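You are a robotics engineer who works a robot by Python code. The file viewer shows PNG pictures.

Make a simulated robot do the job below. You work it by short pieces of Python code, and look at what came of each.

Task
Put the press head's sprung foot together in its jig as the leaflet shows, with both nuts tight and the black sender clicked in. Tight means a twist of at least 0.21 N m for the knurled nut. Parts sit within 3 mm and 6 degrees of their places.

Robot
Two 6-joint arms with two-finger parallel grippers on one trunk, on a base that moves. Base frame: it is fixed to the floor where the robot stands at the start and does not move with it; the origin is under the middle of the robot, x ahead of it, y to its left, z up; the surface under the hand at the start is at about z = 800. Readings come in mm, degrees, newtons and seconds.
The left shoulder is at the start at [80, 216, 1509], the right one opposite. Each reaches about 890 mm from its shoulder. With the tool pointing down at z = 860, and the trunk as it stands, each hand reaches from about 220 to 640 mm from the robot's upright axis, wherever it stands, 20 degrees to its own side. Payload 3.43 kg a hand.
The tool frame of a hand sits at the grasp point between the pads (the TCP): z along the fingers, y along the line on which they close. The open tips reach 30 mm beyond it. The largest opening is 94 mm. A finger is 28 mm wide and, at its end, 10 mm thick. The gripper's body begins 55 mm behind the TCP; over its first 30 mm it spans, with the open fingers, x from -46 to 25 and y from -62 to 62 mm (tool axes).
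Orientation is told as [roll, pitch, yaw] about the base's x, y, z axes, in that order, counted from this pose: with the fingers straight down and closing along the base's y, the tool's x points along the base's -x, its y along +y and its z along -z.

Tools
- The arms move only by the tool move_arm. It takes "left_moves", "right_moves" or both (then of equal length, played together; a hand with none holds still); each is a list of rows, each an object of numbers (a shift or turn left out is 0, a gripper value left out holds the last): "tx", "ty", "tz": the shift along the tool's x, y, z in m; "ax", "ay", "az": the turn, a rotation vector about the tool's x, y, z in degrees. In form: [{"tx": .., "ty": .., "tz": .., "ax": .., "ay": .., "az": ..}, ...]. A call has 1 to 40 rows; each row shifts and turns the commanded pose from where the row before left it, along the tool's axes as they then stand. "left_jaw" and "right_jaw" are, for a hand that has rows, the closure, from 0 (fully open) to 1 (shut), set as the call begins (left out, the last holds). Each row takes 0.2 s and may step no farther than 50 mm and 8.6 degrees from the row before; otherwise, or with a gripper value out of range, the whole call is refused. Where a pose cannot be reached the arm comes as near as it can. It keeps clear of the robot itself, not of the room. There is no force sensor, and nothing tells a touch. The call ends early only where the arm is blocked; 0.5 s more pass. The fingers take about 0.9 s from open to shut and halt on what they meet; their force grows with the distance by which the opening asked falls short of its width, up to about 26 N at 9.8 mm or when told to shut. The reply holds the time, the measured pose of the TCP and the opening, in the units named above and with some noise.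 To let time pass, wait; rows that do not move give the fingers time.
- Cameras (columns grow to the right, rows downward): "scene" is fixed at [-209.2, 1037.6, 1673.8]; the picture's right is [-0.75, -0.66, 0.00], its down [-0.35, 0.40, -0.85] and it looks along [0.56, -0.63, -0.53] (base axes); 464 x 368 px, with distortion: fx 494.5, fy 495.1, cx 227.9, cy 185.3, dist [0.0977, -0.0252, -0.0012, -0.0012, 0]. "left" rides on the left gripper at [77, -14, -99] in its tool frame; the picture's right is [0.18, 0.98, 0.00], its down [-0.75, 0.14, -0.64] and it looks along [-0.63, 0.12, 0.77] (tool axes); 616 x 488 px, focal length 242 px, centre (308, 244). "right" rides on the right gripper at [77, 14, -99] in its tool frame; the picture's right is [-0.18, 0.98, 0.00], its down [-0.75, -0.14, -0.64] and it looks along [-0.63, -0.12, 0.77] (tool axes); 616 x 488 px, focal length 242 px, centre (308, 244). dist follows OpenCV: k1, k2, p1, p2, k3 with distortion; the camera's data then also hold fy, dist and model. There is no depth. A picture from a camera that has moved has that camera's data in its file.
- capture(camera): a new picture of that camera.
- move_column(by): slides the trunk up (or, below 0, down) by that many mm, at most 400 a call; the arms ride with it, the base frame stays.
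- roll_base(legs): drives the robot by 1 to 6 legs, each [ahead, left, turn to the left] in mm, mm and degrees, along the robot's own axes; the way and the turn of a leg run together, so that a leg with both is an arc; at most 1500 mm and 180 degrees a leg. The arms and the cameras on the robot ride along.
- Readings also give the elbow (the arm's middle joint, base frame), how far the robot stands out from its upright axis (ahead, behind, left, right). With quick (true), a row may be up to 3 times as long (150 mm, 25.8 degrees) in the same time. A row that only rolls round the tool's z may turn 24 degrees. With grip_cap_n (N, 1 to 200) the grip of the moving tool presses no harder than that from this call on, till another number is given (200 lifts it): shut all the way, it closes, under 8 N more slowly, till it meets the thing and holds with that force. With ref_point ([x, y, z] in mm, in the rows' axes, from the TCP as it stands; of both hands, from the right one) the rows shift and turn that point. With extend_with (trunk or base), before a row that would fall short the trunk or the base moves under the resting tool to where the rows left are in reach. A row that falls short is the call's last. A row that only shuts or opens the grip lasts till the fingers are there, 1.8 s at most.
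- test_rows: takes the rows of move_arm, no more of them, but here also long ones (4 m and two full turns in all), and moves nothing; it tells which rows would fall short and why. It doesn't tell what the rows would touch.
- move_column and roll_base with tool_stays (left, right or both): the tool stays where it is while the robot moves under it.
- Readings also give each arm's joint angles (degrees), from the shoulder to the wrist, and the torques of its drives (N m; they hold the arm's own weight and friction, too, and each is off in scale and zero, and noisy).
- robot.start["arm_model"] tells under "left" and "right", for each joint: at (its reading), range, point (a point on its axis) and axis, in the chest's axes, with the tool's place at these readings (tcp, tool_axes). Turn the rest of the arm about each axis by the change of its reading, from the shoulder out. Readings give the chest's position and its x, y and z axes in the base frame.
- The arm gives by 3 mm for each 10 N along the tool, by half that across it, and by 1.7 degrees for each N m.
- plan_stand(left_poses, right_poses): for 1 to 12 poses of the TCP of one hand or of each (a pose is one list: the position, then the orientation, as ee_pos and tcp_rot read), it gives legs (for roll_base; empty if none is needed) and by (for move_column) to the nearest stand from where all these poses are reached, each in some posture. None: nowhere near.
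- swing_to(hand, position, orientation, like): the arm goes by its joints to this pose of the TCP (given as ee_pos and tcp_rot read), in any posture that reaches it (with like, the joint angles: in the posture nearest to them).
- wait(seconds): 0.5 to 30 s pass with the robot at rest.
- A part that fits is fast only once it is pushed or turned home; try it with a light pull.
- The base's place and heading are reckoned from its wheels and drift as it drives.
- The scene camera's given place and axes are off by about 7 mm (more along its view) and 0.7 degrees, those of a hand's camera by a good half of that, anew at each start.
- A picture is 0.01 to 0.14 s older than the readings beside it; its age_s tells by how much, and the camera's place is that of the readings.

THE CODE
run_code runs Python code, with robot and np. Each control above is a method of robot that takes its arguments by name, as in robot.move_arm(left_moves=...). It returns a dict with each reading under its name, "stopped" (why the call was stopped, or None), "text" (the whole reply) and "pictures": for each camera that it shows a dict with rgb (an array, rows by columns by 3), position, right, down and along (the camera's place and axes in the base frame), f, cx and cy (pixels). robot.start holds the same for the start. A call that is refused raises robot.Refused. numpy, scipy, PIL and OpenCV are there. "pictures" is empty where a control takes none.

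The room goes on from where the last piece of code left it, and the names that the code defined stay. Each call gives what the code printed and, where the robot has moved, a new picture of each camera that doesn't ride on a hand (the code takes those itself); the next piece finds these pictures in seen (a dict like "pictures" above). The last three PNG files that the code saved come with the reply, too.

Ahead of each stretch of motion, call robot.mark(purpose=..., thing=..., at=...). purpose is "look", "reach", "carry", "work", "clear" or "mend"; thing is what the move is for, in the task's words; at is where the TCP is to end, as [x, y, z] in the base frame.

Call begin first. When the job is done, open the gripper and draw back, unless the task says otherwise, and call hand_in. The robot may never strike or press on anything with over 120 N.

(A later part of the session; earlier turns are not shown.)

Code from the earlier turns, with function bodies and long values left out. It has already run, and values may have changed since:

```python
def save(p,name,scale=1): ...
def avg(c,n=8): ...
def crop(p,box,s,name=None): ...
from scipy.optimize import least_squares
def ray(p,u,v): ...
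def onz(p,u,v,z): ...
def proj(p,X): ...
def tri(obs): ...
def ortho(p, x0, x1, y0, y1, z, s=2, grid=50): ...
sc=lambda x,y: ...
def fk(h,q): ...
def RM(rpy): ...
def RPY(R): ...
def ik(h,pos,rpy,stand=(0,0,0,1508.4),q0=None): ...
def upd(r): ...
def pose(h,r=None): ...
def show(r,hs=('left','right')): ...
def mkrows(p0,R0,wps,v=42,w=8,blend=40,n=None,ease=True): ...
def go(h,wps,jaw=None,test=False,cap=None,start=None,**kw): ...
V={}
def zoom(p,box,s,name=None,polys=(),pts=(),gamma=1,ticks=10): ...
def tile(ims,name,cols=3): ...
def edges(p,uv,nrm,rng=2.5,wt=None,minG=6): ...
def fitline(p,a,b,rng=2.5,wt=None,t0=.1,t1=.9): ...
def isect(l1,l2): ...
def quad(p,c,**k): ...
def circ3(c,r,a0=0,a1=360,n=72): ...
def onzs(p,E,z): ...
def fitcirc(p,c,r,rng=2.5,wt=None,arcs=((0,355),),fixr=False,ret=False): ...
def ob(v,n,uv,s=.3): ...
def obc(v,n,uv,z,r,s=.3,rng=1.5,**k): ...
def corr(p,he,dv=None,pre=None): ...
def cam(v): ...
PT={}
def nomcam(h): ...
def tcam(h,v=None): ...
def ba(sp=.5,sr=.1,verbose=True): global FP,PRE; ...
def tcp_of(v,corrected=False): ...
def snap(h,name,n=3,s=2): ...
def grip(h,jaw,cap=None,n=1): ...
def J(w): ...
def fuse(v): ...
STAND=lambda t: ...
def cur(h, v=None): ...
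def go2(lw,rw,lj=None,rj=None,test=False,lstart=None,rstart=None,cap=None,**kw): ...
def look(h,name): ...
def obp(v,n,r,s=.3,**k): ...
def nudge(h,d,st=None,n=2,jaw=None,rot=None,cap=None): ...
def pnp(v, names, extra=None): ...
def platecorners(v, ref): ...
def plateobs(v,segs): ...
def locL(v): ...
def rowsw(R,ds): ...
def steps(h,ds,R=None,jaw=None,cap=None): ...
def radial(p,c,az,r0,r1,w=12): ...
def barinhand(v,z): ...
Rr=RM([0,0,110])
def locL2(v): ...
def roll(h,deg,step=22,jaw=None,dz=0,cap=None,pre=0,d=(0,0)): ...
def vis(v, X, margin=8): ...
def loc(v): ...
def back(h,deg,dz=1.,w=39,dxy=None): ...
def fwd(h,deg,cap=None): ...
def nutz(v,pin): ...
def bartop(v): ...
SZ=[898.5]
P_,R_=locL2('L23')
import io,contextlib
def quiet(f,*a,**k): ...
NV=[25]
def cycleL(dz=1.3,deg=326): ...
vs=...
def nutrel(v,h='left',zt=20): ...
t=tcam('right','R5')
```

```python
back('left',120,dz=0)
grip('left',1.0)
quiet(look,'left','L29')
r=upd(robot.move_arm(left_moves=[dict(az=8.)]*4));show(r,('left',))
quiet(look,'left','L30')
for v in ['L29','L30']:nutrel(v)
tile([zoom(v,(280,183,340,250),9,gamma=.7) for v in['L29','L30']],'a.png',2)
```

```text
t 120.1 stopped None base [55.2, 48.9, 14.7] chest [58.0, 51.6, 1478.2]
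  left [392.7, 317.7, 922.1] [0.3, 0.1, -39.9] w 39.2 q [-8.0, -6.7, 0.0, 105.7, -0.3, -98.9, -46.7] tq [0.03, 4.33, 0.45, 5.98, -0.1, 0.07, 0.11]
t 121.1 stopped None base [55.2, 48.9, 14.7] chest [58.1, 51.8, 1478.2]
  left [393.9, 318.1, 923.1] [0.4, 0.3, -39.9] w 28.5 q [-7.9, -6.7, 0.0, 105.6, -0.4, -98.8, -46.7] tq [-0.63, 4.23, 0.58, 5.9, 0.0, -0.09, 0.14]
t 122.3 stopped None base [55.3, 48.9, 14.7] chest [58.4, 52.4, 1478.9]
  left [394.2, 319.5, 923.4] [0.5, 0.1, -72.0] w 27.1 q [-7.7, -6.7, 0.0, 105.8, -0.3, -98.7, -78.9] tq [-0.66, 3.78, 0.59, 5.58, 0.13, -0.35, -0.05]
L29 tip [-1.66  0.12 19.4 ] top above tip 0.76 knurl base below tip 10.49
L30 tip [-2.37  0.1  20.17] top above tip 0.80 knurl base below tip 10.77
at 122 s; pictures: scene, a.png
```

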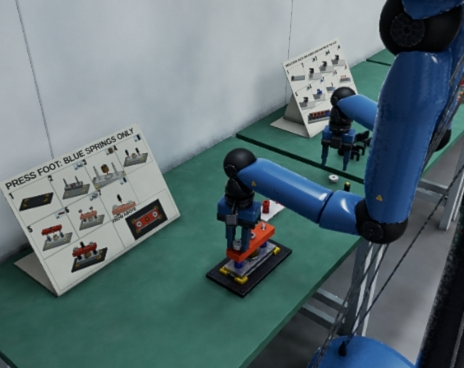

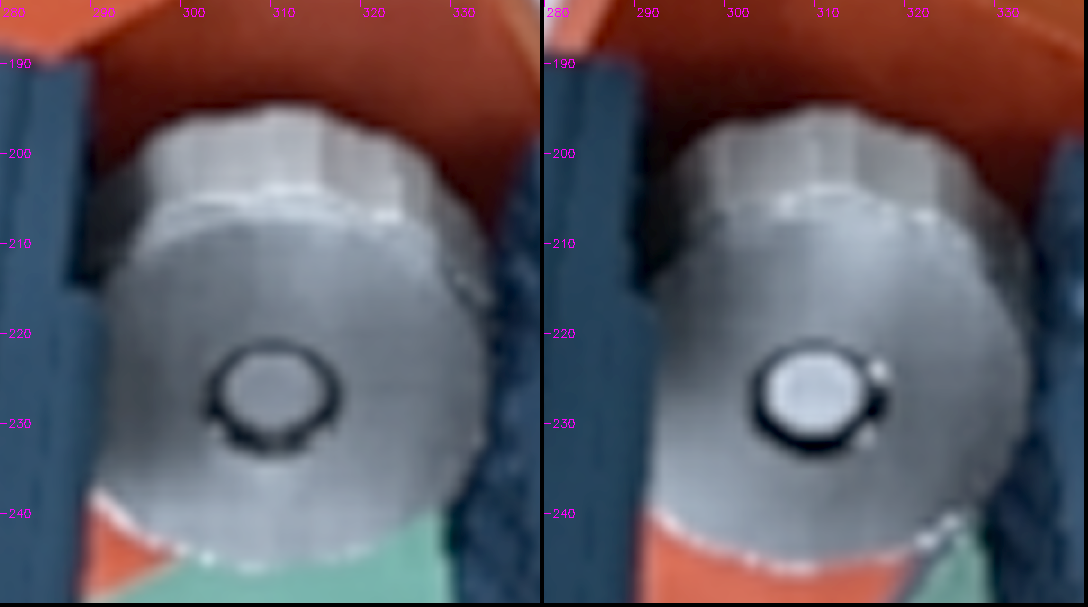

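```python
def phase(v,h='left',Ns=(16,),show_=False):
    t=tcam(h,v);P_,R_=tcp_of(v,True);z=P_[2]-903.8
    tp=fitcirc(t,[-.5,0,z],3.05,rng=3,wt=[-1,-1,-1],fixr=True)[0]
    c_,_,E=fitcirc(t,[tp[0],tp[1],z+10.5],15,rng=2.5,arcs=((-50,0),(0,50)),fixr=True,ret=True,wt=[0,-1,-1])
    W=onzs(t,E,c_[2])[:,:2]-c_[:2];a=np.arctan2(W[:,1],W[:,0]);r_=np.linalg.norm(W,axis=1);o=[]
    for N_ in Ns:
        A=np.c_[np.ones_like(a),a,a*a,np.cos(N_*a),np.sin(N_*a)];x=np.linalg.lstsq(A,r_,rcond=None)[0]
        o.append((N_,round(float(np.hypot(x[3],x[4])),3),round(float(np.degrees(np.arctan2(x[4],x[3]))/N_),1)))
    print(v,'yaw %.1f'%RPY(R_)[2],o)
for v in ['L25','L27','L29']:phase(v,Ns=(12,14,15,16,18,20))
r=upd(robot.move_arm(left_moves=[dict(az=8.)]*7));show(r,('left',))
quiet(look,'left','L31');nutrel('L31')
for v in ['L23','L24','L25','L26','L27','L28','L29','L30','L31']:phase(v)
tile([zoom(v,(280,183,340,250),9,gamma=.7) for v in['L30','L31']],'a.png',2)
```

```text
L25 yaw 166.1 [(12, 0.255, 4.5), (14, 0.096, 5.0), (15, 0.018, 9.2), (16, 0.054, -8.5), (18, 0.031, -8.3), (20, 0.049, 5.6)]
L27 yaw 165.9 [(12, 0.291, -0.3), (14, 0.104, -0.2), (15, 0.009, -2.7), (16, 0.056, -10.7), (18, 0.047, -9.8), (20, 0.011, 2.9)]
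L29 yaw -39.9 [(12, 0.276, -3.8), (14, 0.137, -3.4), (15, 0.036, -1.6), (16, 0.05, 6.6), (18, 0.053, 7.9), (20, 0.059, -5.6)]
t 124.1 stopped None base [55.2, 48.9, 14.7] chest [58.2, 51.9, 1478.9]
  left [395.0, 316.8, 924.0] [0.2, -0.1, -127.2] w 28.2 q [-7.6, -6.4, 0.0, 105.6, 0.1, -99.2, -134.3] tq [0.06, 4.1, 0.29, 6.17, -0.42, -0.18, -0.45]
L31 tip [-1.03  0.13 20.91] top above tip 0.65 knurl base below tip 10.67
L23 yaw 166.2 [(16, 0.042, -5.2)]
L24 yaw -160.1 [(16, 0.01, 10.0)]
L25 yaw 166.1 [(16, 0.054, -8.5)]
L26 yaw -160.3 [(16, 0.02, -9.1)]
L27 yaw 165.9 [(16, 0.056, -10.7)]
L28 yaw -160.1 [(16, 0.031, 5.4)]
L29 yaw -39.9 [(16, 0.05, 6.6)]
L30 yaw -71.9 [(16, 0.054, 7.1)]
L31 yaw -127.2 [(16, 0.072, 10.0)]
at 124 s; pictures: scene, a.png
```

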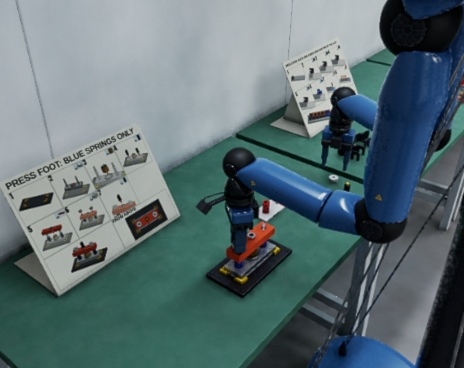

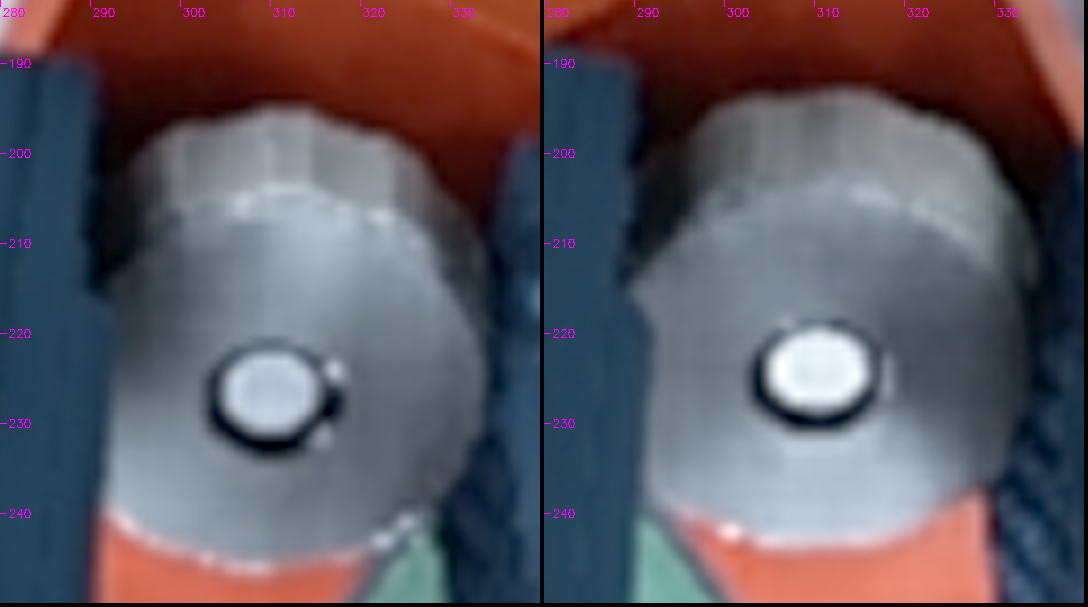

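```python
def phase(v,h='left',ztip=903.8):
    t=tcam(h,v);P_,R_=tcp_of(v,True);z=P_[2]-ztip
    tp=fitcirc(t,[-.5,0,z],3.05,rng=3,wt=[-1,-1,-1],fixr=True)[0]
    c_,_,E=fitcirc(t,[tp[0],tp[1],z+10.5],15,rng=2.5,arcs=((-50,0),(0,50)),fixr=True,ret=True,wt=[0,-1,-1])
    W=onzs(t,E,c_[2])[:,:2]-c_[:2];a=np.arctan2(W[:,1],W[:,0]);r_=np.linalg.norm(W,axis=1)
    A=np.c_[np.ones_like(a),a,a*a,np.cos(12*a),np.sin(12*a)];x=np.linalg.lstsq(A,r_,rcond=None)[0]
    ph=np.degrees(np.arctan2(x[4],x[3]))/12;y=RPY(R_)[2]
    print(v,'yaw %.1f amp %.2f in hand %.1f in room %.1f'%(y,np.hypot(x[3],x[4]),ph,(y-ph)%30))
for v in ['L23','L24','L25','L26','L27','L28','L29','L30','L31']:phase(v)
```

```text
L23 yaw 166.2 amp 0.24 in hand 8.0 in room 8.2
L24 yaw -160.1 amp 0.25 in hand 8.1 in room 11.8
L25 yaw 166.1 amp 0.25 in hand 4.5 in room 11.7
L26 yaw -160.3 amp 0.25 in hand 3.2 in room 16.5
L27 yaw 165.9 amp 0.29 in hand -0.3 in room 16.2
L28 yaw -160.1 amp 0.29 in hand -3.8 in room 23.7
L29 yaw -39.9 amp 0.28 in hand -3.8 in room 23.9
L30 yaw -71.9 amp 0.30 in hand -5.9 in room 24.0
L31 yaw -127.2 amp 0.30 in hand -1.6 in room 24.4
at 124 s; pictures: none, as the robot has not moved
```

```python
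look('right','R25');obp('R25','nutR',4.2,rng=3);sr=pnp('R25',['nutR']);print(sr[0],RPY(sr[1]))
NR=PT['nutR'];tg=NR+[0,0,20.3]
sl=cur('left');print(sl[0],RPY(sl[1]))
lr=[{}]+mkrows(sl[0],RM([0,0,-128]),[(sl[0]+[0,0,60],[0,0,-120]),([470,500,1010],[0,0,-45])],v=36,blend=30)
rr_=mkrows(sr[0],Rr,[(tg+[0,0,22],Rr),(tg,Rr)],v=14)
rr_=[{}]*(len(lr)-len(rr_))+rr_
robot.mark(purpose='reach',thing='right knurled nut',at=tg.tolist())
r=upd(robot.move_arm(left_moves=lr,right_moves=rr_,left_jaw=J(50),right_jaw=J(46)));show(r)
look('right','R26');obp('R26','nutR',4.2,rng=3);P_,R_=pnp('R26',['nutR']);print(P_,(NR-P_)@R_)
t=tcam('right','R26')
for z in (19,20,21,22):print(z,fitcirc(t,[0,0,z],4.2,rng=3),fitcirc(t,[0,0,z],15.2,rng=2))
print(fitcirc(cam('R25'),NR,15.2,rng=2))
zoom('R26',(240,150,380,280),7,'a.png');quiet(look,'left','L32');save(V['L32'],'b.png',2)
```

```text
R25 campose [ 449.73 -233.06  886.44] [  0.04  -0.04 109.81]
R25 nutR [310.33 176.45] c [ 448.19 -234.66  815.02] r 4.10 e 0.09
pnp [ 0.    0.04  0.02  0.    0.   -0.  ] [[-0.0, 0.0]]
[ 450.11 -232.94  886.44] [  0.02  -0.02 109.81]
[395.21 317.5  924.71] [   0.13   -0.13 -127.22]
t 127.7 stopped None base [55.2, 48.9, 14.7] chest [58.0, 52.2, 1479.0]
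  left [470.2, 500.3, 1009.3] [0.1, -0.1, -44.9] w 49.8 q [15.0, 15.9, 0.0, 94.2, 0.1, -110.0, -74.5] tq [-0.89, 8.7, 0.5, 5.91, -0.22, 0.03, 0.06]
  right [449.5, -234.5, 835.1] [0.1, 0.0, 109.8] w 46.0 q [35.1, -11.3, 0.0, 94.2, 0.0, -83.0, -130.4] tq [0.53, 5.43, -0.3, 7.51, -0.05, 0.05, 0.0]
R26 campose [ 449.19 -235.27  836.03] [  0.07  -0.03 109.73]
R26 nutR [308.43 213.64] c [ 449.07 -235.27  815.02] r 4.51 e 0.13
pnp [-0.72  0.36  0.3   0.02  0.03  0.02] [[0.1, 0.1]]
[ 448.56 -234.49  835.91] [ 0.    0.35 20.89]
19 (array([ 1.26,  0.53, 19.  ]), np.float64(4.453198322363725), 0.12714127421933696) (array([ 1.87,  0.69, 19.  ]), np.float64(14.971763971086443), 0.18528070275940678)
20 (array([ 0.62,  0.42, 20.  ]), np.float64(4.48902406675256), 0.12836175887459955) (array([ 1.23,  0.57, 20.  ]), np.float64(15.09199007447874), 0.18568941691209417)
21 (array([-0.02,  0.31, 21.  ]), np.float64(4.524844191375505), 0.12956970764867526) (array([ 0.6 ,  0.45, 21.  ]), np.float64(15.207073392446725), 0.18255651697272235)
22 (array([-0.66,  0.19, 22.  ]), np.float64(4.56066984583994), 0.1307756484948266) (array([-0.04,  0.35, 22.  ]), np.float64(15.332527366507184), 0.18835159792970568)
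(array([ 448.26, -234.99,  815.02]), np.float64(15.269130551288058), 0.16828506798554077)
at 128 s; pictures: scene, a.png, b.png
```

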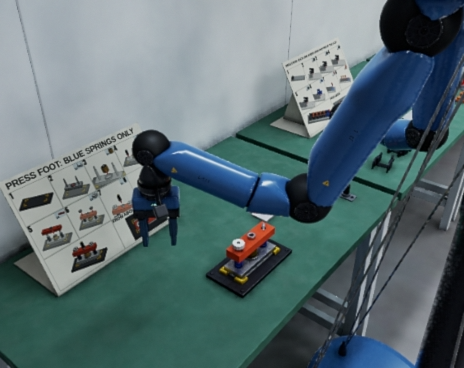

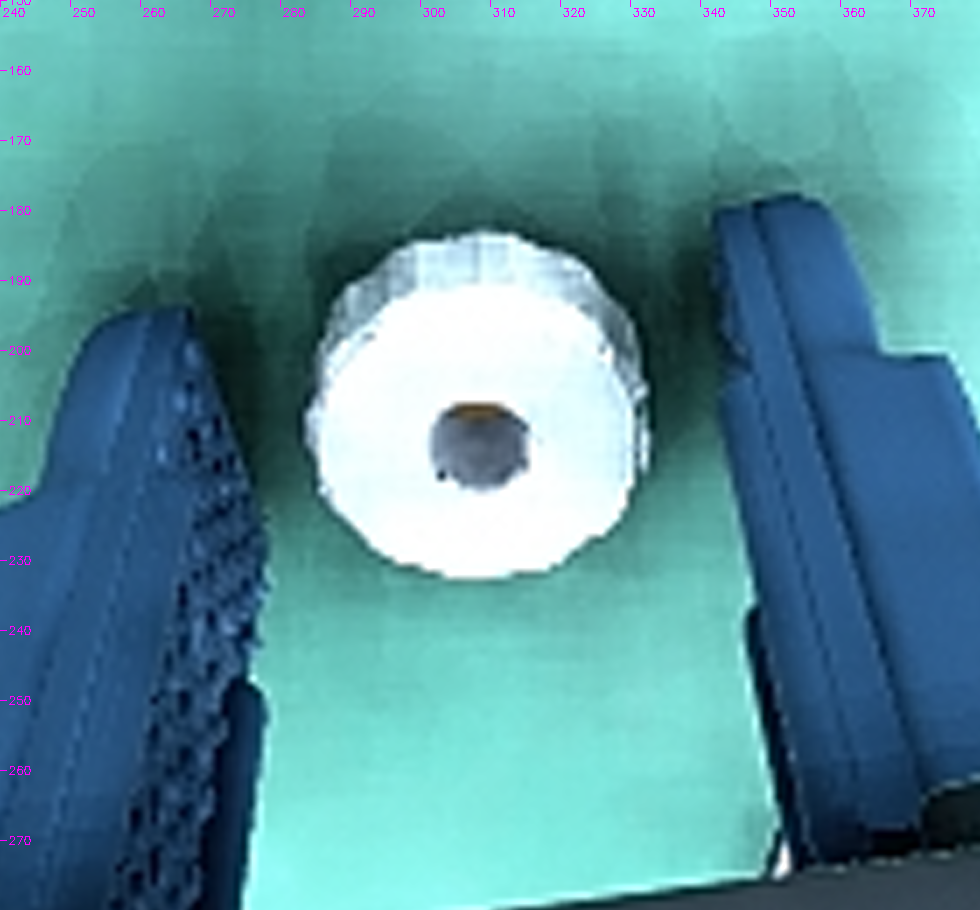

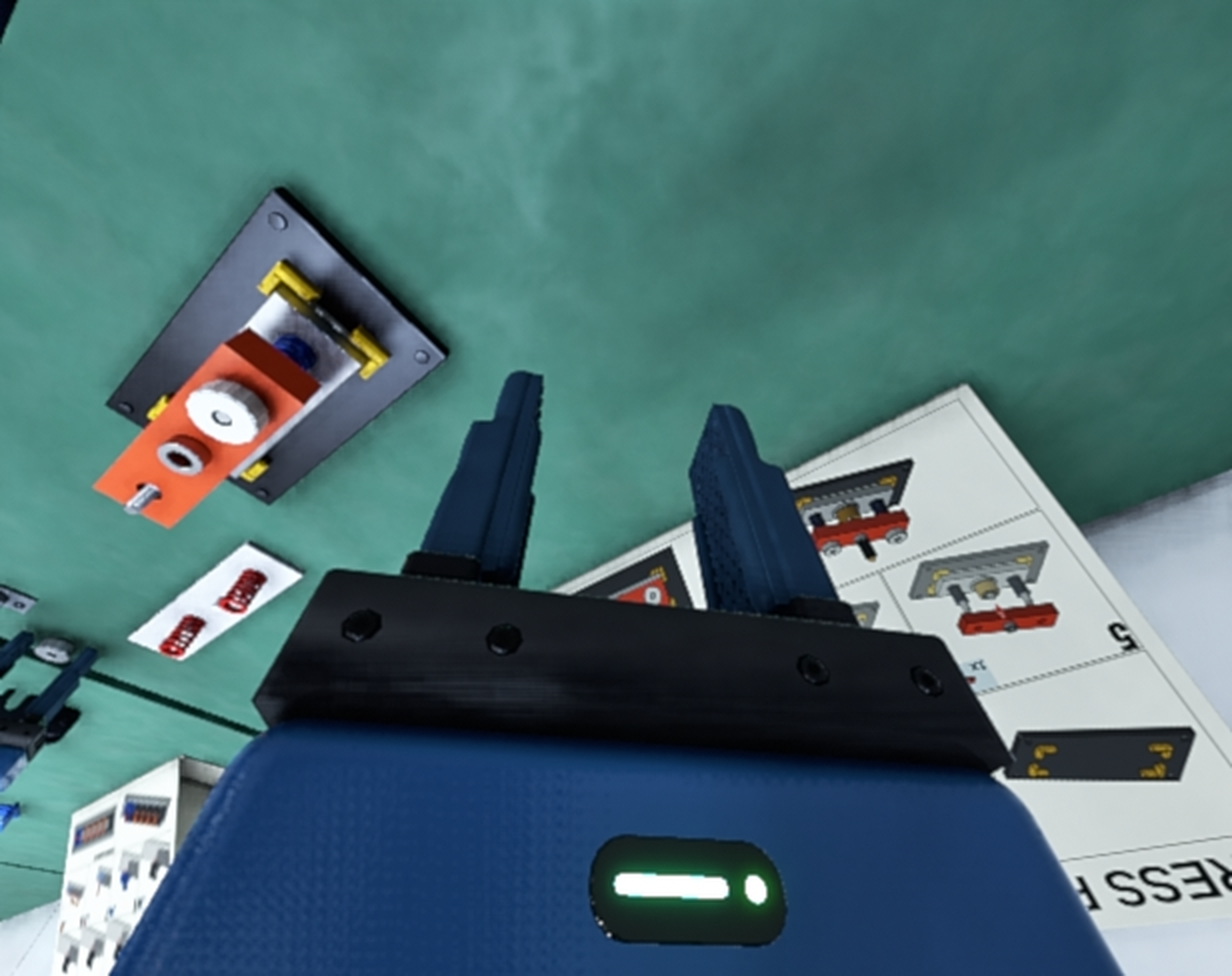

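```python
grip('right',1.0)
quiet(look,'right','R27');t=tcam('right','R27');print(fitcirc(t,[0,0,21],4.4,rng=3),fitcirc(t,[0,0,21],15.2,rng=2,arcs=((-50,50),(130,230))))
Rq=RM([0,0,223]);nutTR=np.array([.2,0,36]);tg=np.r_[PT['tipR'][:2],912]-Rq@nutTR
sr=cur('right')
wps=[(sr[0]+[0,0,110],[0,0,122]),([tg[0]+3,tg[1]-25,978],[0,0,212]),(tg+[0,0,14],Rq),(tg,Rq)]
go('right',wps,start=(sr[0],Rr),v=36,blend=35,test=True)
robot.mark(purpose='carry',thing='right knurled nut',at=tg.tolist())
go('right',wps,start=(sr[0],RM([.03,0,109.85])),v=36,blend=35)
look('right','R28');save(V['R28'],'a.png',2);print(tg)
```

```text
t 128.9 stopped None base [55.2, 48.9, 14.7] chest [57.9, 52.0, 1479.0]
  right [449.4, -235.0, 835.6] [0.1, 0.0, 109.8] w 28.4 q [35.2, -11.3, 0.0, 94.3, -0.1, -83.1, -130.4] tq [0.22, 4.96, -0.61, 7.39, -0.05, 0.04, 0.02]
(array([-0.88, -0.31, 21.  ]), np.float64(4.788480603485934), 0.15002867444445123) (array([-0.12, -0.1 , 21.  ]), np.float64(15.29890434611208), 0.1788259437031705)
every row is in reach
t 132.9 stopped None base [55.2, 48.9, 14.7] chest [57.8, 51.1, 1478.6]
  right [393.9, 213.4, 943.2] [0.2, -0.2, -137.0] w 28.4 q [-45.2, 8.1, 0.0, 92.7, 0.0, -101.0, -163.3] tq [0.16, 11.54, -0.1, 8.09, 0.04, 0.15, 0.14]
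R28 campose [393.64 211.96 942.97] [   0.12   -0.29 -137.  ]
[397.61 213.75 948.  ]
at 133 s; pictures: scene, a.png
```

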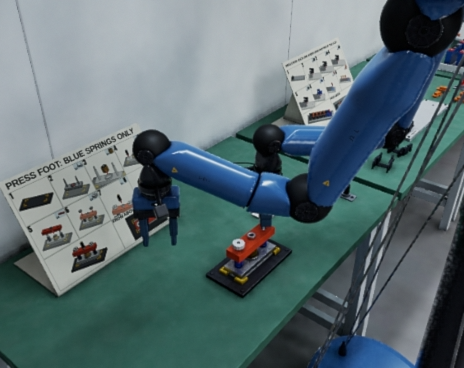

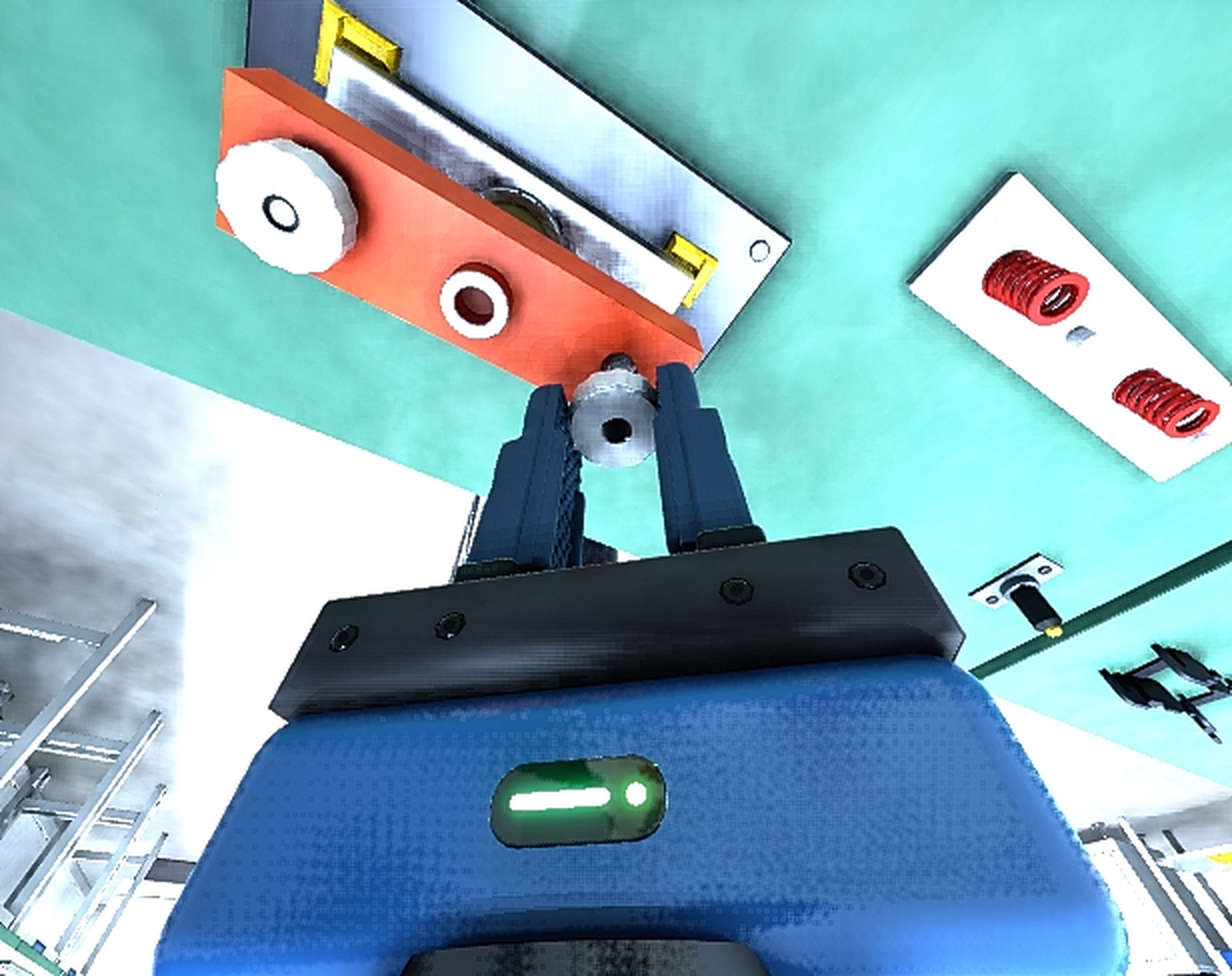

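```python
r=upd(robot.wait(seconds=.5));show(r,('right',))
look('right','R29')
def locR2(v):
    obp(v,'j_fr',4.2,rng=3,s=.35);obp(v,'tipL',3.1,rng=3,wt=[-1,-1,-1]);obp(v,'r1',6.9,rng=2.5,s=.6)
    return pnp(v,['j_fr','tipL','r1'])
P_,R_=locR2('R29');t=tcam('right','R29');print(fitcirc(t,[0,0,21],4.4,rng=3),fitcirc(t,[0,0,21],15.2,rng=2,arcs=((-50,50),(130,230))))
print(P_,RPY(R_),P_+R_@[-.3,-.1,36],PT['tipR'])
c=cam('R29');print('sock',fitcirc(c,[396,265.8,898.3],10.4,rng=3))
zoom('R29',(265,150,355,245),9,'a.png',gamma=.7,polys=[proj(c,circ3(PT['tipR'],3)),proj(c,circ3([*PT['tipR'][:2],888.3],6.6))])
```

```text
t 133.4 stopped None base [55.2, 48.9, 14.7] chest [57.8, 51.4, 1478.6]
  right [394.0, 213.3, 943.4] [0.2, -0.1, -137.1] w 28.4 q [-45.2, 8.0, 0.0, 92.8, 0.0, -101.0, -163.2] tq [0.22, 11.97, 0.15, 7.48, -0.03, 0.08, 0.05]
R29 campose [393.72 211.89 943.13] [   0.11   -0.26 -137.08]
R29 j_fr [379.95 125.52] c [448.26 168.48 812.89] r 4.27 e 0.23
R29 tipL [140.64 106.34] c [394.13 316.6  903.74] r 3.05 e 0.05
R29 r1 [528.96 149.75] c [503.08  58.54 842.03] r 6.99 e 0.10
pnp [ 0.19  0.48 -0.16  0.05 -0.04  0.06] [[-0.3, -0.3], [0.0, 0.1], [0.4, 0.0]]
(array([-0.91, -0.21, 21.  ]), np.float64(4.737677799738344), 0.10309093655012624) (array([-0.39, -0.32, 21.  ]), np.float64(15.064718319865142), 0.30166889238427963)
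[394.16 213.09 943.02] [   0.14   -0.12 -137.03] [393.88 212.85 907.02] [397.76 213.89 903.8 ]
sock (array([395.66, 265.57, 898.3 ]), np.float64(10.283698148293944), 0.12657047936268118)
at 133 s; pictures: scene, a.png
```

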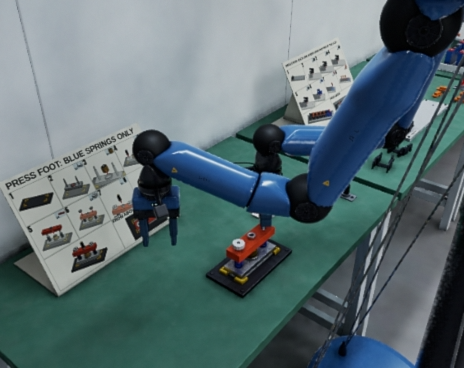

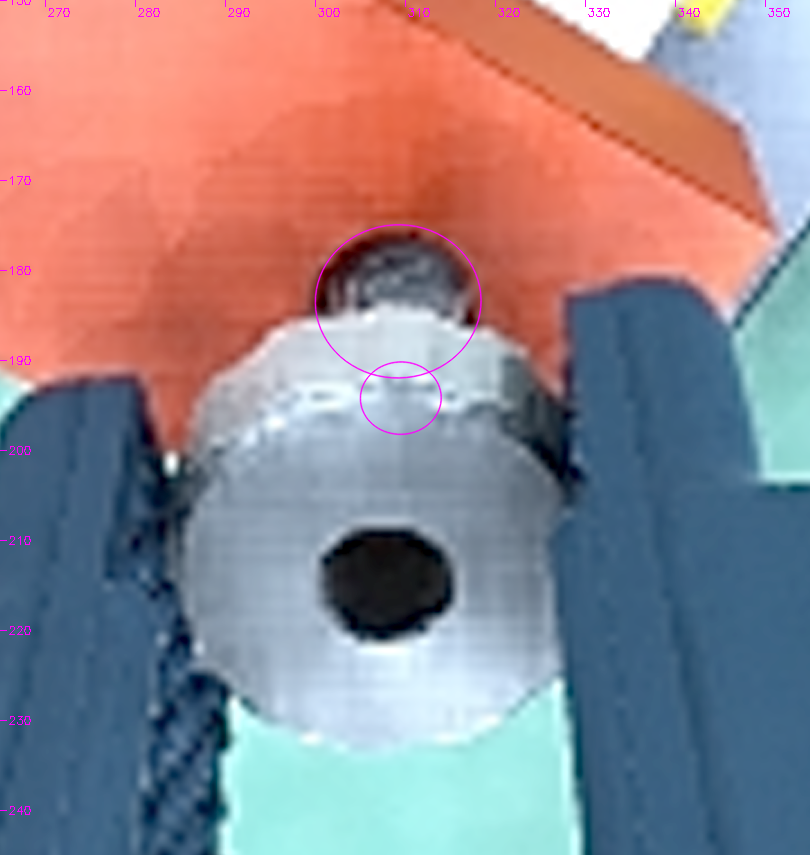

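```python
nutTR=np.array([-.3,-.1,36])
robot.mark(purpose='carry',thing='right knurled nut',at=[398,214.1,942])
steps('right',[[1.6,.6,0],[1.5,.5,-.5]],R=Rq)
look('right','R30');P_,R_=locR2('R30');print(P_,RPY(R_),P_+R_@nutTR,PT['tipR'])
```

```text
t 134.0 stopped None base [55.2, 48.9, 14.7] chest [57.9, 51.5, 1478.6]
  right [397.7, 216.3, 945.0] [0.2, -0.2, -137.1] w 28.4 q [-44.8, 8.6, 0.0, 92.4, 0.0, -101.2, -163.5] tq [-0.16, 12.63, -0.17, 7.37, -0.09, 0.07, 0.05]
R30 campose [398.   213.83 945.27] [  -0.03   -0.26 -137.14]
R30 j_fr [378.05 129.92] c [448.18 169.16 812.89] r 4.18 e 0.19
R30 tipL [145.38 114.7 ] c [394.21 317.07 903.74] r 3.03 e 0.04
R30 r1 [523.92 153.83] c [502.97  59.48 842.03] r 7.03 e 0.13
pnp [ 0.18  0.06  0.02  0.02 -0.04  0.07] [[-0.2, -0.3], [0.0, 0.1], [0.4, 0.1]]
[398.16 215.07 945.09] [   0.1    -0.19 -137.05] [397.83 214.81 909.1 ] [397.76 213.89 903.8 ]
at 134 s; pictures: scene
```

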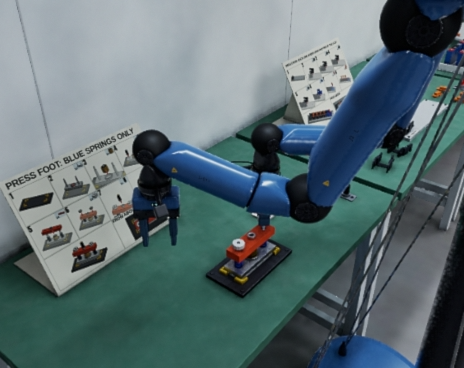

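```python
robot.mark(purpose='work',thing='right knurled nut',at=[398,214.1,928])
steps('right',[[0,-.8,-2],[0,0,-2],[0,0,-2.5],[0,0,-2.5]],R=Rq)
look('right','R31');P_,R_=quiet(locR2,'R31');t=tcam('right','R31');print(P_,RPY(R_),P_+R_@nutTR,fitcirc(t,[0,0,21],4.6,rng=3))
if P_[2]<937.3:
    d=PT['tipR']-(P_+R_@nutTR);dz=927.7-P_[2]
    steps('right',[[d[0]*.6,d[1]*.6,dz*.4],[0,0,dz*.35],[0,0,dz*.25]],R=Rq)
    look('right','R32');P_,R_=quiet(locR2,'R32');t=tcam('right','R32');print(P_,RPY(R_),P_+R_@nutTR,fitcirc(t,[0,0,21],4.6,rng=3))
    zoom('R32',(265,150,355,245),9,'a.png',gamma=.7)
```

```text
t 135.2 stopped None base [55.2, 48.9, 14.7] chest [57.7, 51.3, 1478.5]
  right [398.3, 213.8, 935.2] [0.2, -0.2, -137.1] w 28.4 q [-44.7, 8.4, 0.0, 91.0, 0.0, -99.5, -163.6] tq [-0.08, 12.16, 0.08, 7.15, -0.11, 0.21, 0.07]
R31 campose [397.87 212.57 935.38] [   0.08   -0.22 -137.16]
[398.2  213.6  935.49] [   0.12   -0.14 -137.04] [397.9  213.35 899.49] (array([-1.  , -0.16, 21.  ]), np.float64(4.703117245792638), 0.07786148114985636)
t 136.1 stopped None base [55.3, 48.9, 14.7] chest [58.0, 51.3, 1478.6]
  right [398.1, 213.6, 930.5] [0.2, -0.2, -137.1] w 28.1 q [-44.8, 8.3, 0.0, 90.1, 0.0, -98.5, -163.5] tq [0.67, 11.93, -0.13, 6.94, -0.02, 0.25, 0.01]
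R32 campose [397.17 211.87 930.05] [   0.03   -0.26 -137.15]
[397.75 213.43 929.86] [   0.07   -0.15 -137.05] [397.43 213.2  893.86] (array([-1.13, -0.13, 21.  ]), np.float64(4.681846375299722), 0.06891507317663681)
at 136 s; pictures: scene, a.png
```

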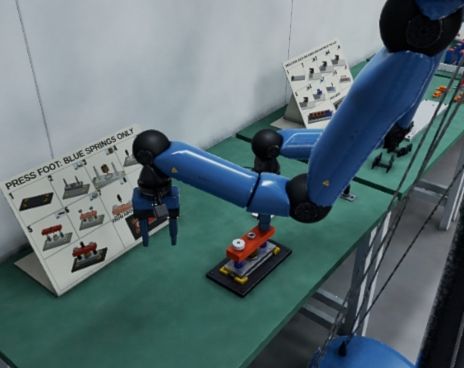

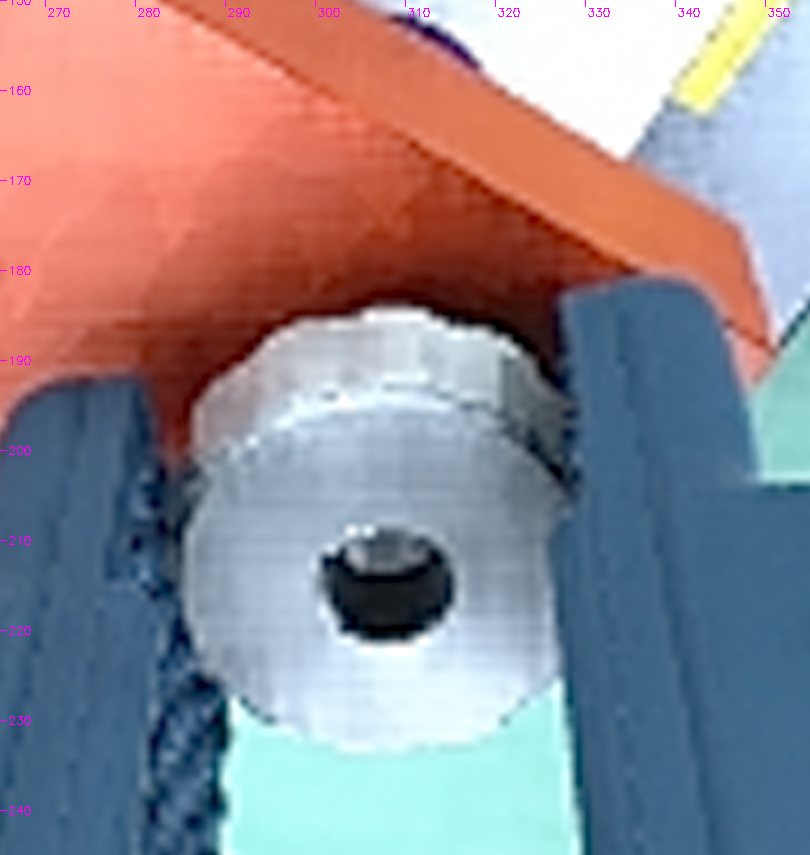

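```python
def phase(v,h='left',ztip=903.8):
    t=tcam(h,v);P_,R_=tcp_of(v,True);z=P_[2]-ztip
    ctr=(np.r_[PT['tipL' if h=='left' else 'tipR'][:2],ztip]-P_)@R_
    c_,_,E=fitcirc(t,[ctr[0],ctr[1],ZK[0]],15,rng=3,arcs=((-50,0),(0,50)),fixr=True,ret=True,wt=[0,-1,-1])
    W=onzs(t,E,c_[2])[:,:2]-c_[:2];a=np.arctan2(W[:,1],W[:,0]);r_=np.linalg.norm(W,axis=1)
    A=np.c_[np.ones_like(a),a,a*a,np.cos(12*a),np.sin(12*a)];x=np.linalg.lstsq(A,r_,rcond=None)[0]
    ph=np.degrees(np.arctan2(x[4],x[3]))/12;y=RPY(R_)[2]
    print(v,'yaw %.1f amp %.2f in hand %.1f in room %.1f'%(y,np.hypot(x[3],x[4]),ph,(y-ph)%30))
ZK=[30.5]
def nuttop(v):
    # height of the right nut's top from its far rim, with the stud's axis known
    c=cam(v);P_,R_=tcp_of(v,True);ax=PT['tipR'][:2];a0=RPY(R_)[2]
    E=fitcirc(c,[*ax,P_[2]-20],15.1,rng=3.5,arcs=((a0-40,a0+40),),fixr=True,ret=True)[2]
    z=least_squares(lambda x:np.linalg.norm(onzs(c,E,x[0])[:,:2]-ax,axis=1)-15.1,[P_[2]-20],loss='soft_l1',f_scale=.3).x[0]
    print(v,'TCP',P_,'nut top %.1f'%z);return z
nuttop('R32');phase('R32','right')
r=roll('right',329)
quiet(look,'right','R33');phase('R33','right')
back('right',329,dz=0)
quiet(look,'right','R34');quiet(locR2,'R34');nuttop('R34');phase('R34','right')
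tile([zoom(v,(265,160,355,245),6,gamma=.8) for v in['R33','R34']],'a.png',2)
```

```text
R32 TCP [397.75 213.43 929.86] nut top 909.7
R32 yaw -137.0 amp 0.28 in hand 15.0 in room 28.0
t 139.7 stopped None base [55.2, 48.9, 14.7] chest [57.9, 51.0, 1478.5]
  right [397.9, 213.1, 928.6] [0.2, 0.0, -105.8] w 28.0 q [-44.9, 8.1, 0.0, 90.1, -0.1, -98.1, 165.3] tq [-1.14, 13.16, 0.18, 8.66, 0.58, 0.23, 0.13]
R33 yaw -105.9 amp 0.28 in hand 15.0 in room 29.1
t 143.9 stopped None base [55.2, 48.9, 14.7] chest [57.8, 51.5, 1478.5]
  right [397.4, 215.0, 929.5] [0.0, 0.0, -136.8] w 38.9 q [-44.9, 8.3, 0.0, 90.0, 0.0, -98.2, -163.7] tq [0.25, 12.17, -0.21, 7.16, -0.05, 0.14, 0.05]
R34 TCP [397.33 214.24 929.29] nut top 908.9
R34 yaw -136.9 amp 0.25 in hand 14.7 in room 28.4
at 144 s; pictures: scene, a.png
```

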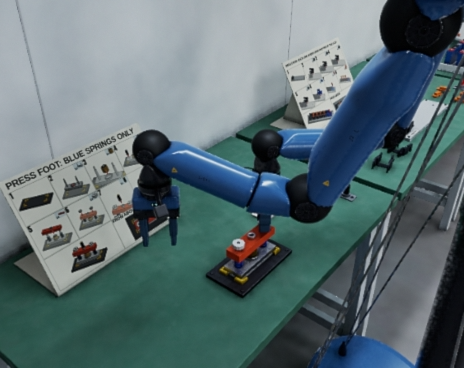

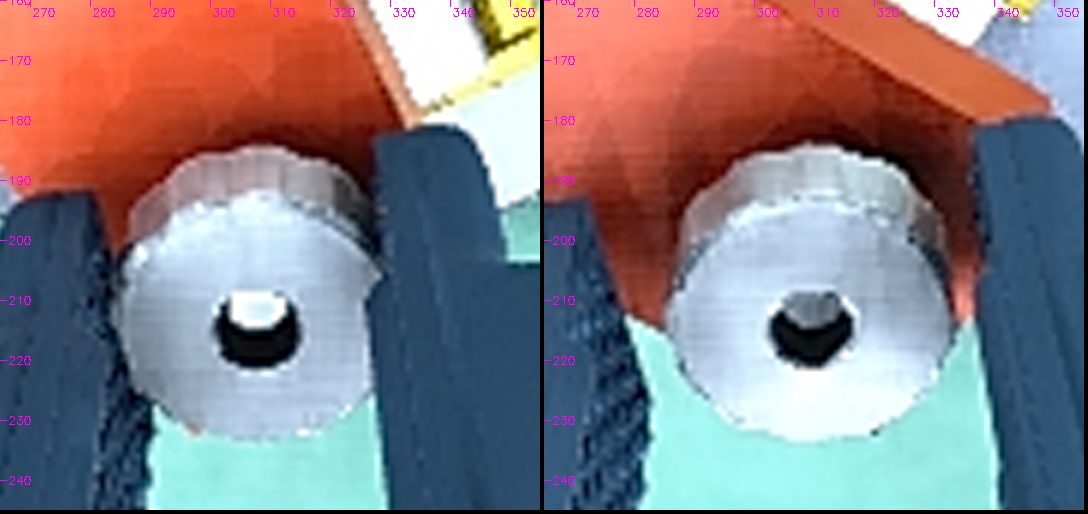

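```python
k=35;vs=[]
robot.mark(purpose='work',thing='right knurled nut',at=[397.8,213.9,924])
for i in range(3):
    r=fwd('right',329);a='R%d'%k;quiet(look,'right',a);phase(a,'right')
    if abs(r['right_joint torques'][6]-.06)>.25:break
    back('right',329,dz=1.6);b='R%d'%(k+1);k+=2;quiet(look,'right',b);quiet(locR2,b);nuttop(b);phase(b,'right');vs.append(b)
tile([zoom(v,(275,170,345,240),6,gamma=1) for v in vs],'a.png',3)
```

```text
t 148.1 stopped None base [55.2, 48.9, 14.7] chest [59.9, 50.2, 1479.1]
  right [398.1, 212.3, 927.8] [0.2, 0.0, -106.1] w 28.8 q [-45.0, 8.2, 0.0, 89.8, -0.2, -98.0, 165.6] tq [-1.15, 12.47, -0.25, 8.39, 0.6, -0.04, 0.12]
R35 yaw -106.1 amp 0.29 in hand 13.9 in room 30.0
t 152.3 stopped None base [55.2, 48.9, 14.7] chest [58.2, 50.3, 1478.8]
  right [397.9, 214.5, 928.5] [0.3, -0.2, -137.1] w 38.9 q [-45.1, 8.4, 0.0, 89.6, -0.3, -98.2, -163.3] tq [0.51, 12.75, -0.24, 7.48, -0.08, -0.01, 0.03]
R36 TCP [396.54 214.32 927.53] nut top 907.4
R36 yaw -137.0 amp 0.25 in hand 13.8 in room 29.2
t 156.5 stopped None base [57.3, 50.3, 14.7] chest [58.6, 49.8, 1478.8]
  right [397.6, 214.2, 926.4] [0.0, -0.2, -106.2] w 27.9 q [-45.0, 8.4, 0.0, 89.4, -0.1, -97.9, 165.6] tq [-0.82, 14.2, 0.09, 8.07, 0.37, 0.32, 0.01]
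R37 yaw -106.2 amp 0.24 in hand 14.3 in room 29.5
t 160.8 stopped None base [57.3, 50.4, 14.7] chest [58.3, 50.3, 1478.8]
  right [396.1, 215.2, 925.1] [0.2, 0.1, -136.8] w 38.9 q [-45.1, 8.2, 0.0, 89.6, -0.2, -97.7, -163.4] tq [-0.43, 11.8, -0.08, 7.34, -0.1, 0.11, 0.08]
R38 TCP [396.92 214.13 925.42] nut top 905.3
R38 yaw -137.1 amp 0.32 in hand 13.0 in room 30.0
t 165.0 stopped None base [57.3, 50.4, 14.7] chest [58.6, 50.0, 1478.8]
  right [396.6, 212.7, 924.2] [0.1, 0.1, -106.3] w 26.9 q [-44.9, 8.1, 0.0, 89.4, -0.2, -97.6, 165.7] tq [-1.1, 12.51, -0.42, 7.44, 0.53, -0.06, 0.1]
R39 yaw -106.3 amp 0.29 in hand 8.7 in room 5.0
t 169.3 stopped None base [57.3, 50.4, 14.7] chest [58.2, 50.3, 1478.8]
  right [396.8, 213.2, 924.3] [0.3, -0.2, -136.8] w 39.3 q [-45.0, 8.3, 0.0, 89.2, -0.3, -97.7, -163.7] tq [0.08, 11.67, -0.15, 7.59, -0.08, 0.0, 0.04]
R40 TCP [397.57 213.6  924.24] nut top 904.2
R40 yaw -136.8 amp 0.25 in hand 7.7 in room 5.5
at 169 s; pictures: scene, a.png
```

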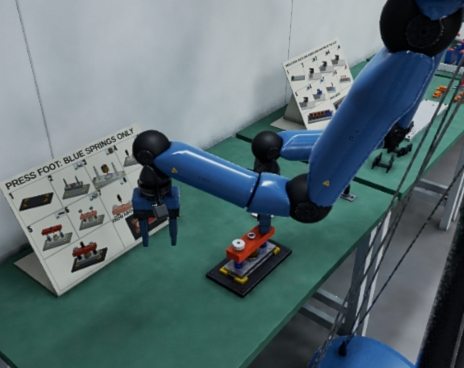

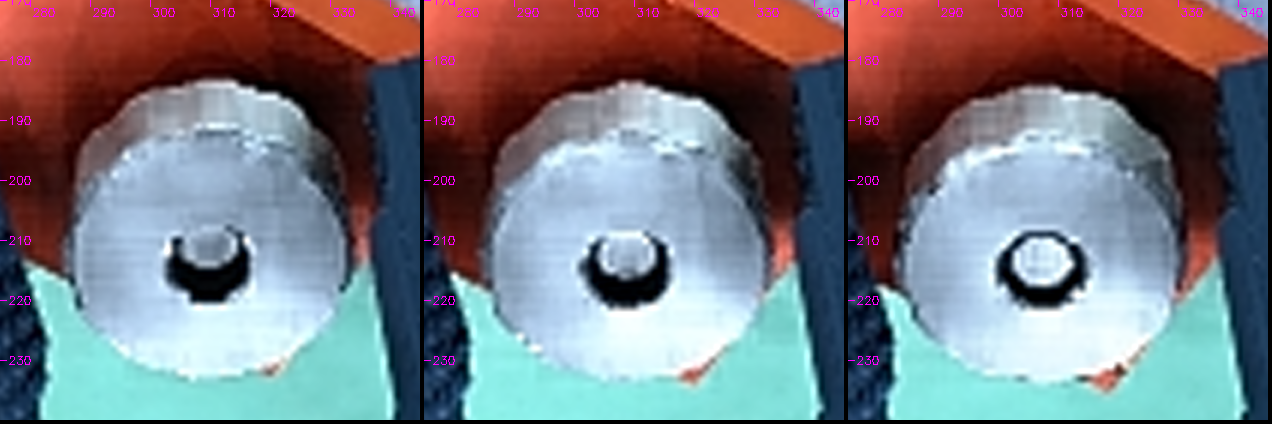

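```python
r=upd(robot.move_arm(right_moves=[{}]+[dict(az=105/9)]*9,right_jaw=1.));show(r,('right',))
quiet(look,'right','R41');phase('R40','right');phase('R41','right')
tile([zoom(v,(275,170,345,240),7,gamma=1) for v in ['R40','R41']],'a.png',3)
```

```text
t 172.1 stopped None base [57.3, 50.4, 14.7] chest [58.5, 50.6, 1478.8]
  right [396.7, 214.3, 924.4] [0.1, 0.2, 117.8] w 28.5 q [-44.9, 8.4, 0.0, 89.0, -0.1, -97.6, -58.2] tq [0.22, 10.28, -0.1, 6.26, 0.19, -0.49, 0.12]
R40 yaw -136.8 amp 0.25 in hand 7.7 in room 5.5
R41 yaw 117.7 amp 0.29 in hand 8.2 in room 19.5
at 172 s; pictures: scene, a.png
```

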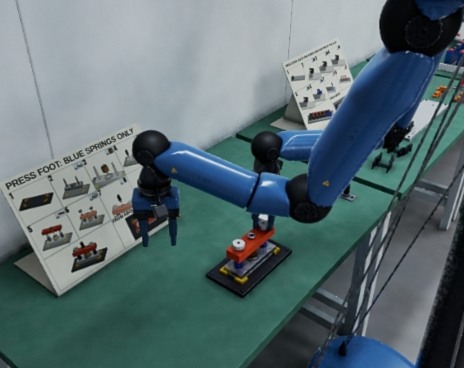

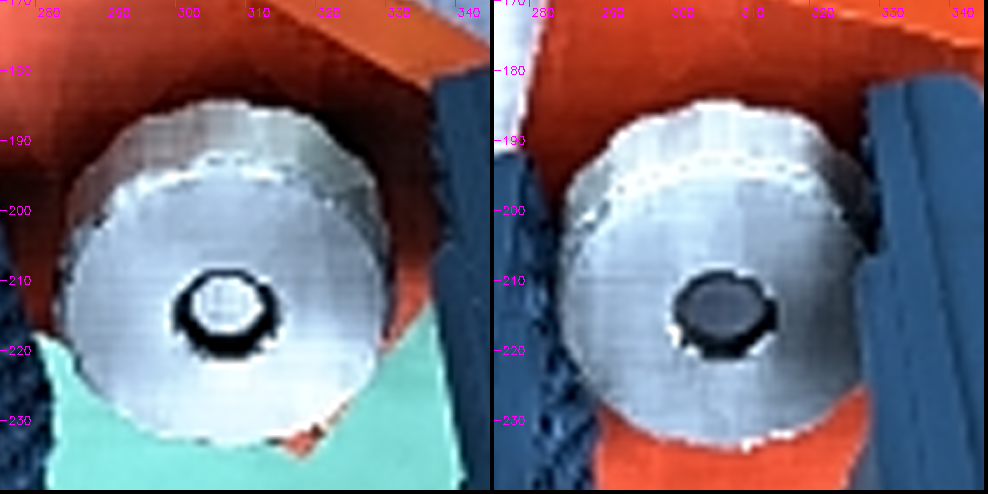

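```python
r=upd(robot.move_arm(right_moves=[dict(az=105/9)]*9));show(r,('right',))
quiet(look,'right','R42');phase('R42','right')
tile([zoom(v,(275,170,345,240),7,gamma=1) for v in ['R41','R42']],'a.png',3)
```

```text
t 174.2 stopped None base [57.3, 50.4, 14.7] chest [58.3, 50.1, 1478.7]
  right [397.5, 213.6, 923.8] [-0.2, 0.2, 13.1] w 29.1 q [-44.8, 8.3, 0.0, 89.0, 0.1, -97.5, 46.2] tq [-0.25, 12.99, -0.03, 8.25, 0.5, 0.21, 0.33]
R42 yaw 13.1 amp 0.28 in hand -2.1 in room 15.2
at 174 s; pictures: scene, a.png
```

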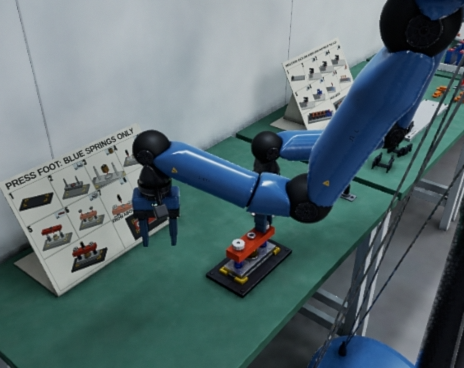

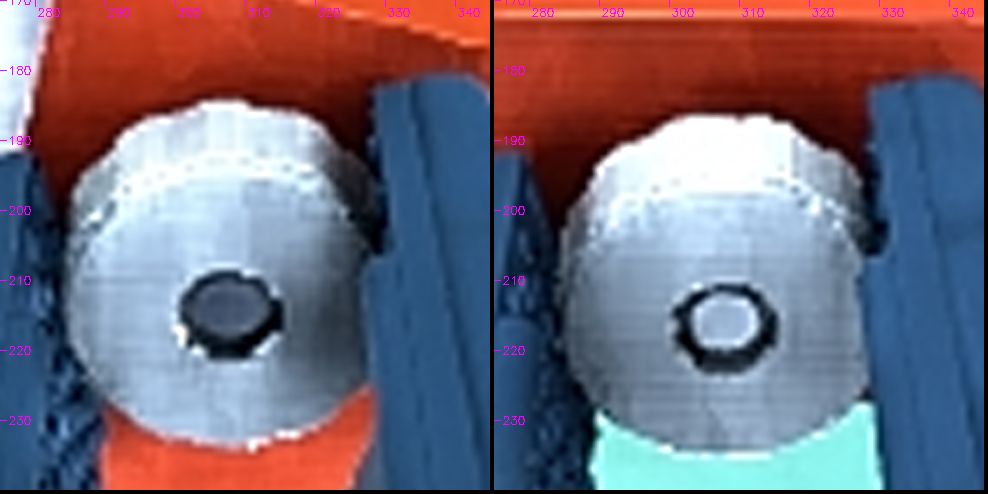

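```python
r=upd(robot.move_arm(right_moves=[dict(az=7.5)]*6));show(r,('right',))
quiet(look,'right','R43');phase('R43','right')
tile([zoom(v,(275,170,345,240),7,gamma=1) for v in ['R42','R43']],'a.png',3)
```

```text
t 175.7 stopped None base [57.3, 50.5, 14.7] chest [58.4, 50.7, 1478.8]
  right [395.7, 214.4, 924.3] [0.0, 0.0, -31.8] w 29.3 q [-45.0, 8.2, 0.0, 89.3, 0.0, -97.4, 91.3] tq [-0.06, 11.57, -0.41, 6.91, -0.17, -0.28, 0.38]
R43 yaw -31.8 amp 0.26 in hand 12.5 in room 15.7
at 176 s; pictures: scene, a.png
```

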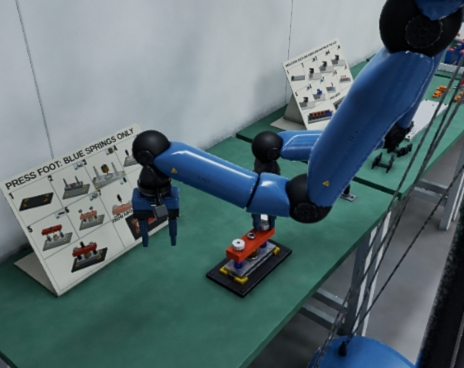

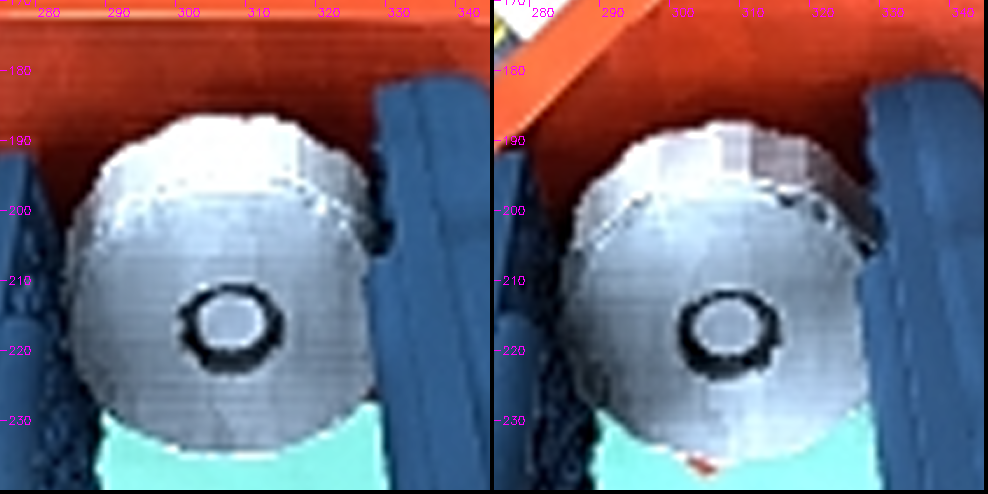

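```python
tile([zoom('R0',(210,25,275,108),7,gamma=.6),zoom('R28',(480,270,545,330),9,gamma=.7),zoom('L20',(530,300,600,360),8,gamma=.7)],'a.png',3)
X=tri([(cam('R0'),235,73),(cam('R15'),578,40.5),(cam('R28'),527.5,316.3),(cam('L20'),583.3,347.5)]);print(X)
S=X[0];c=cam('R15')
for nm,z,r_ in [('top',S[2]-4,9),('low',812,9),('holder',812,13)]:
    print(nm,proj(c,circ3([*S[:2],z],r_,0,0,1)))
def zfit(c,pts,ax,r_,z0):
    return least_squares(lambda x:np.linalg.norm(onzs(c,pts,x[0])[:,:2]-ax,axis=1)-r_,[z0]).x[0]
zoom('R15',(450,0,600,90),7,'b.png',gamma=.6,polys=[proj(c,circ3([*S[:2],z],r_)) for z,r_ in[(S[2],4.5),(S[2]-5,9.5),(815,9.5),(815,13),(803,13)]])
```

```text
(array([ 372.12, -184.95,  847.55]), [0.8, 0.6, 1.1, 1.2])
top [[551.64  44.86]]
low [[509.62  43.7 ]]
holder [[502.29  45.07]]
at 176 s; pictures: a.png, b.png
```

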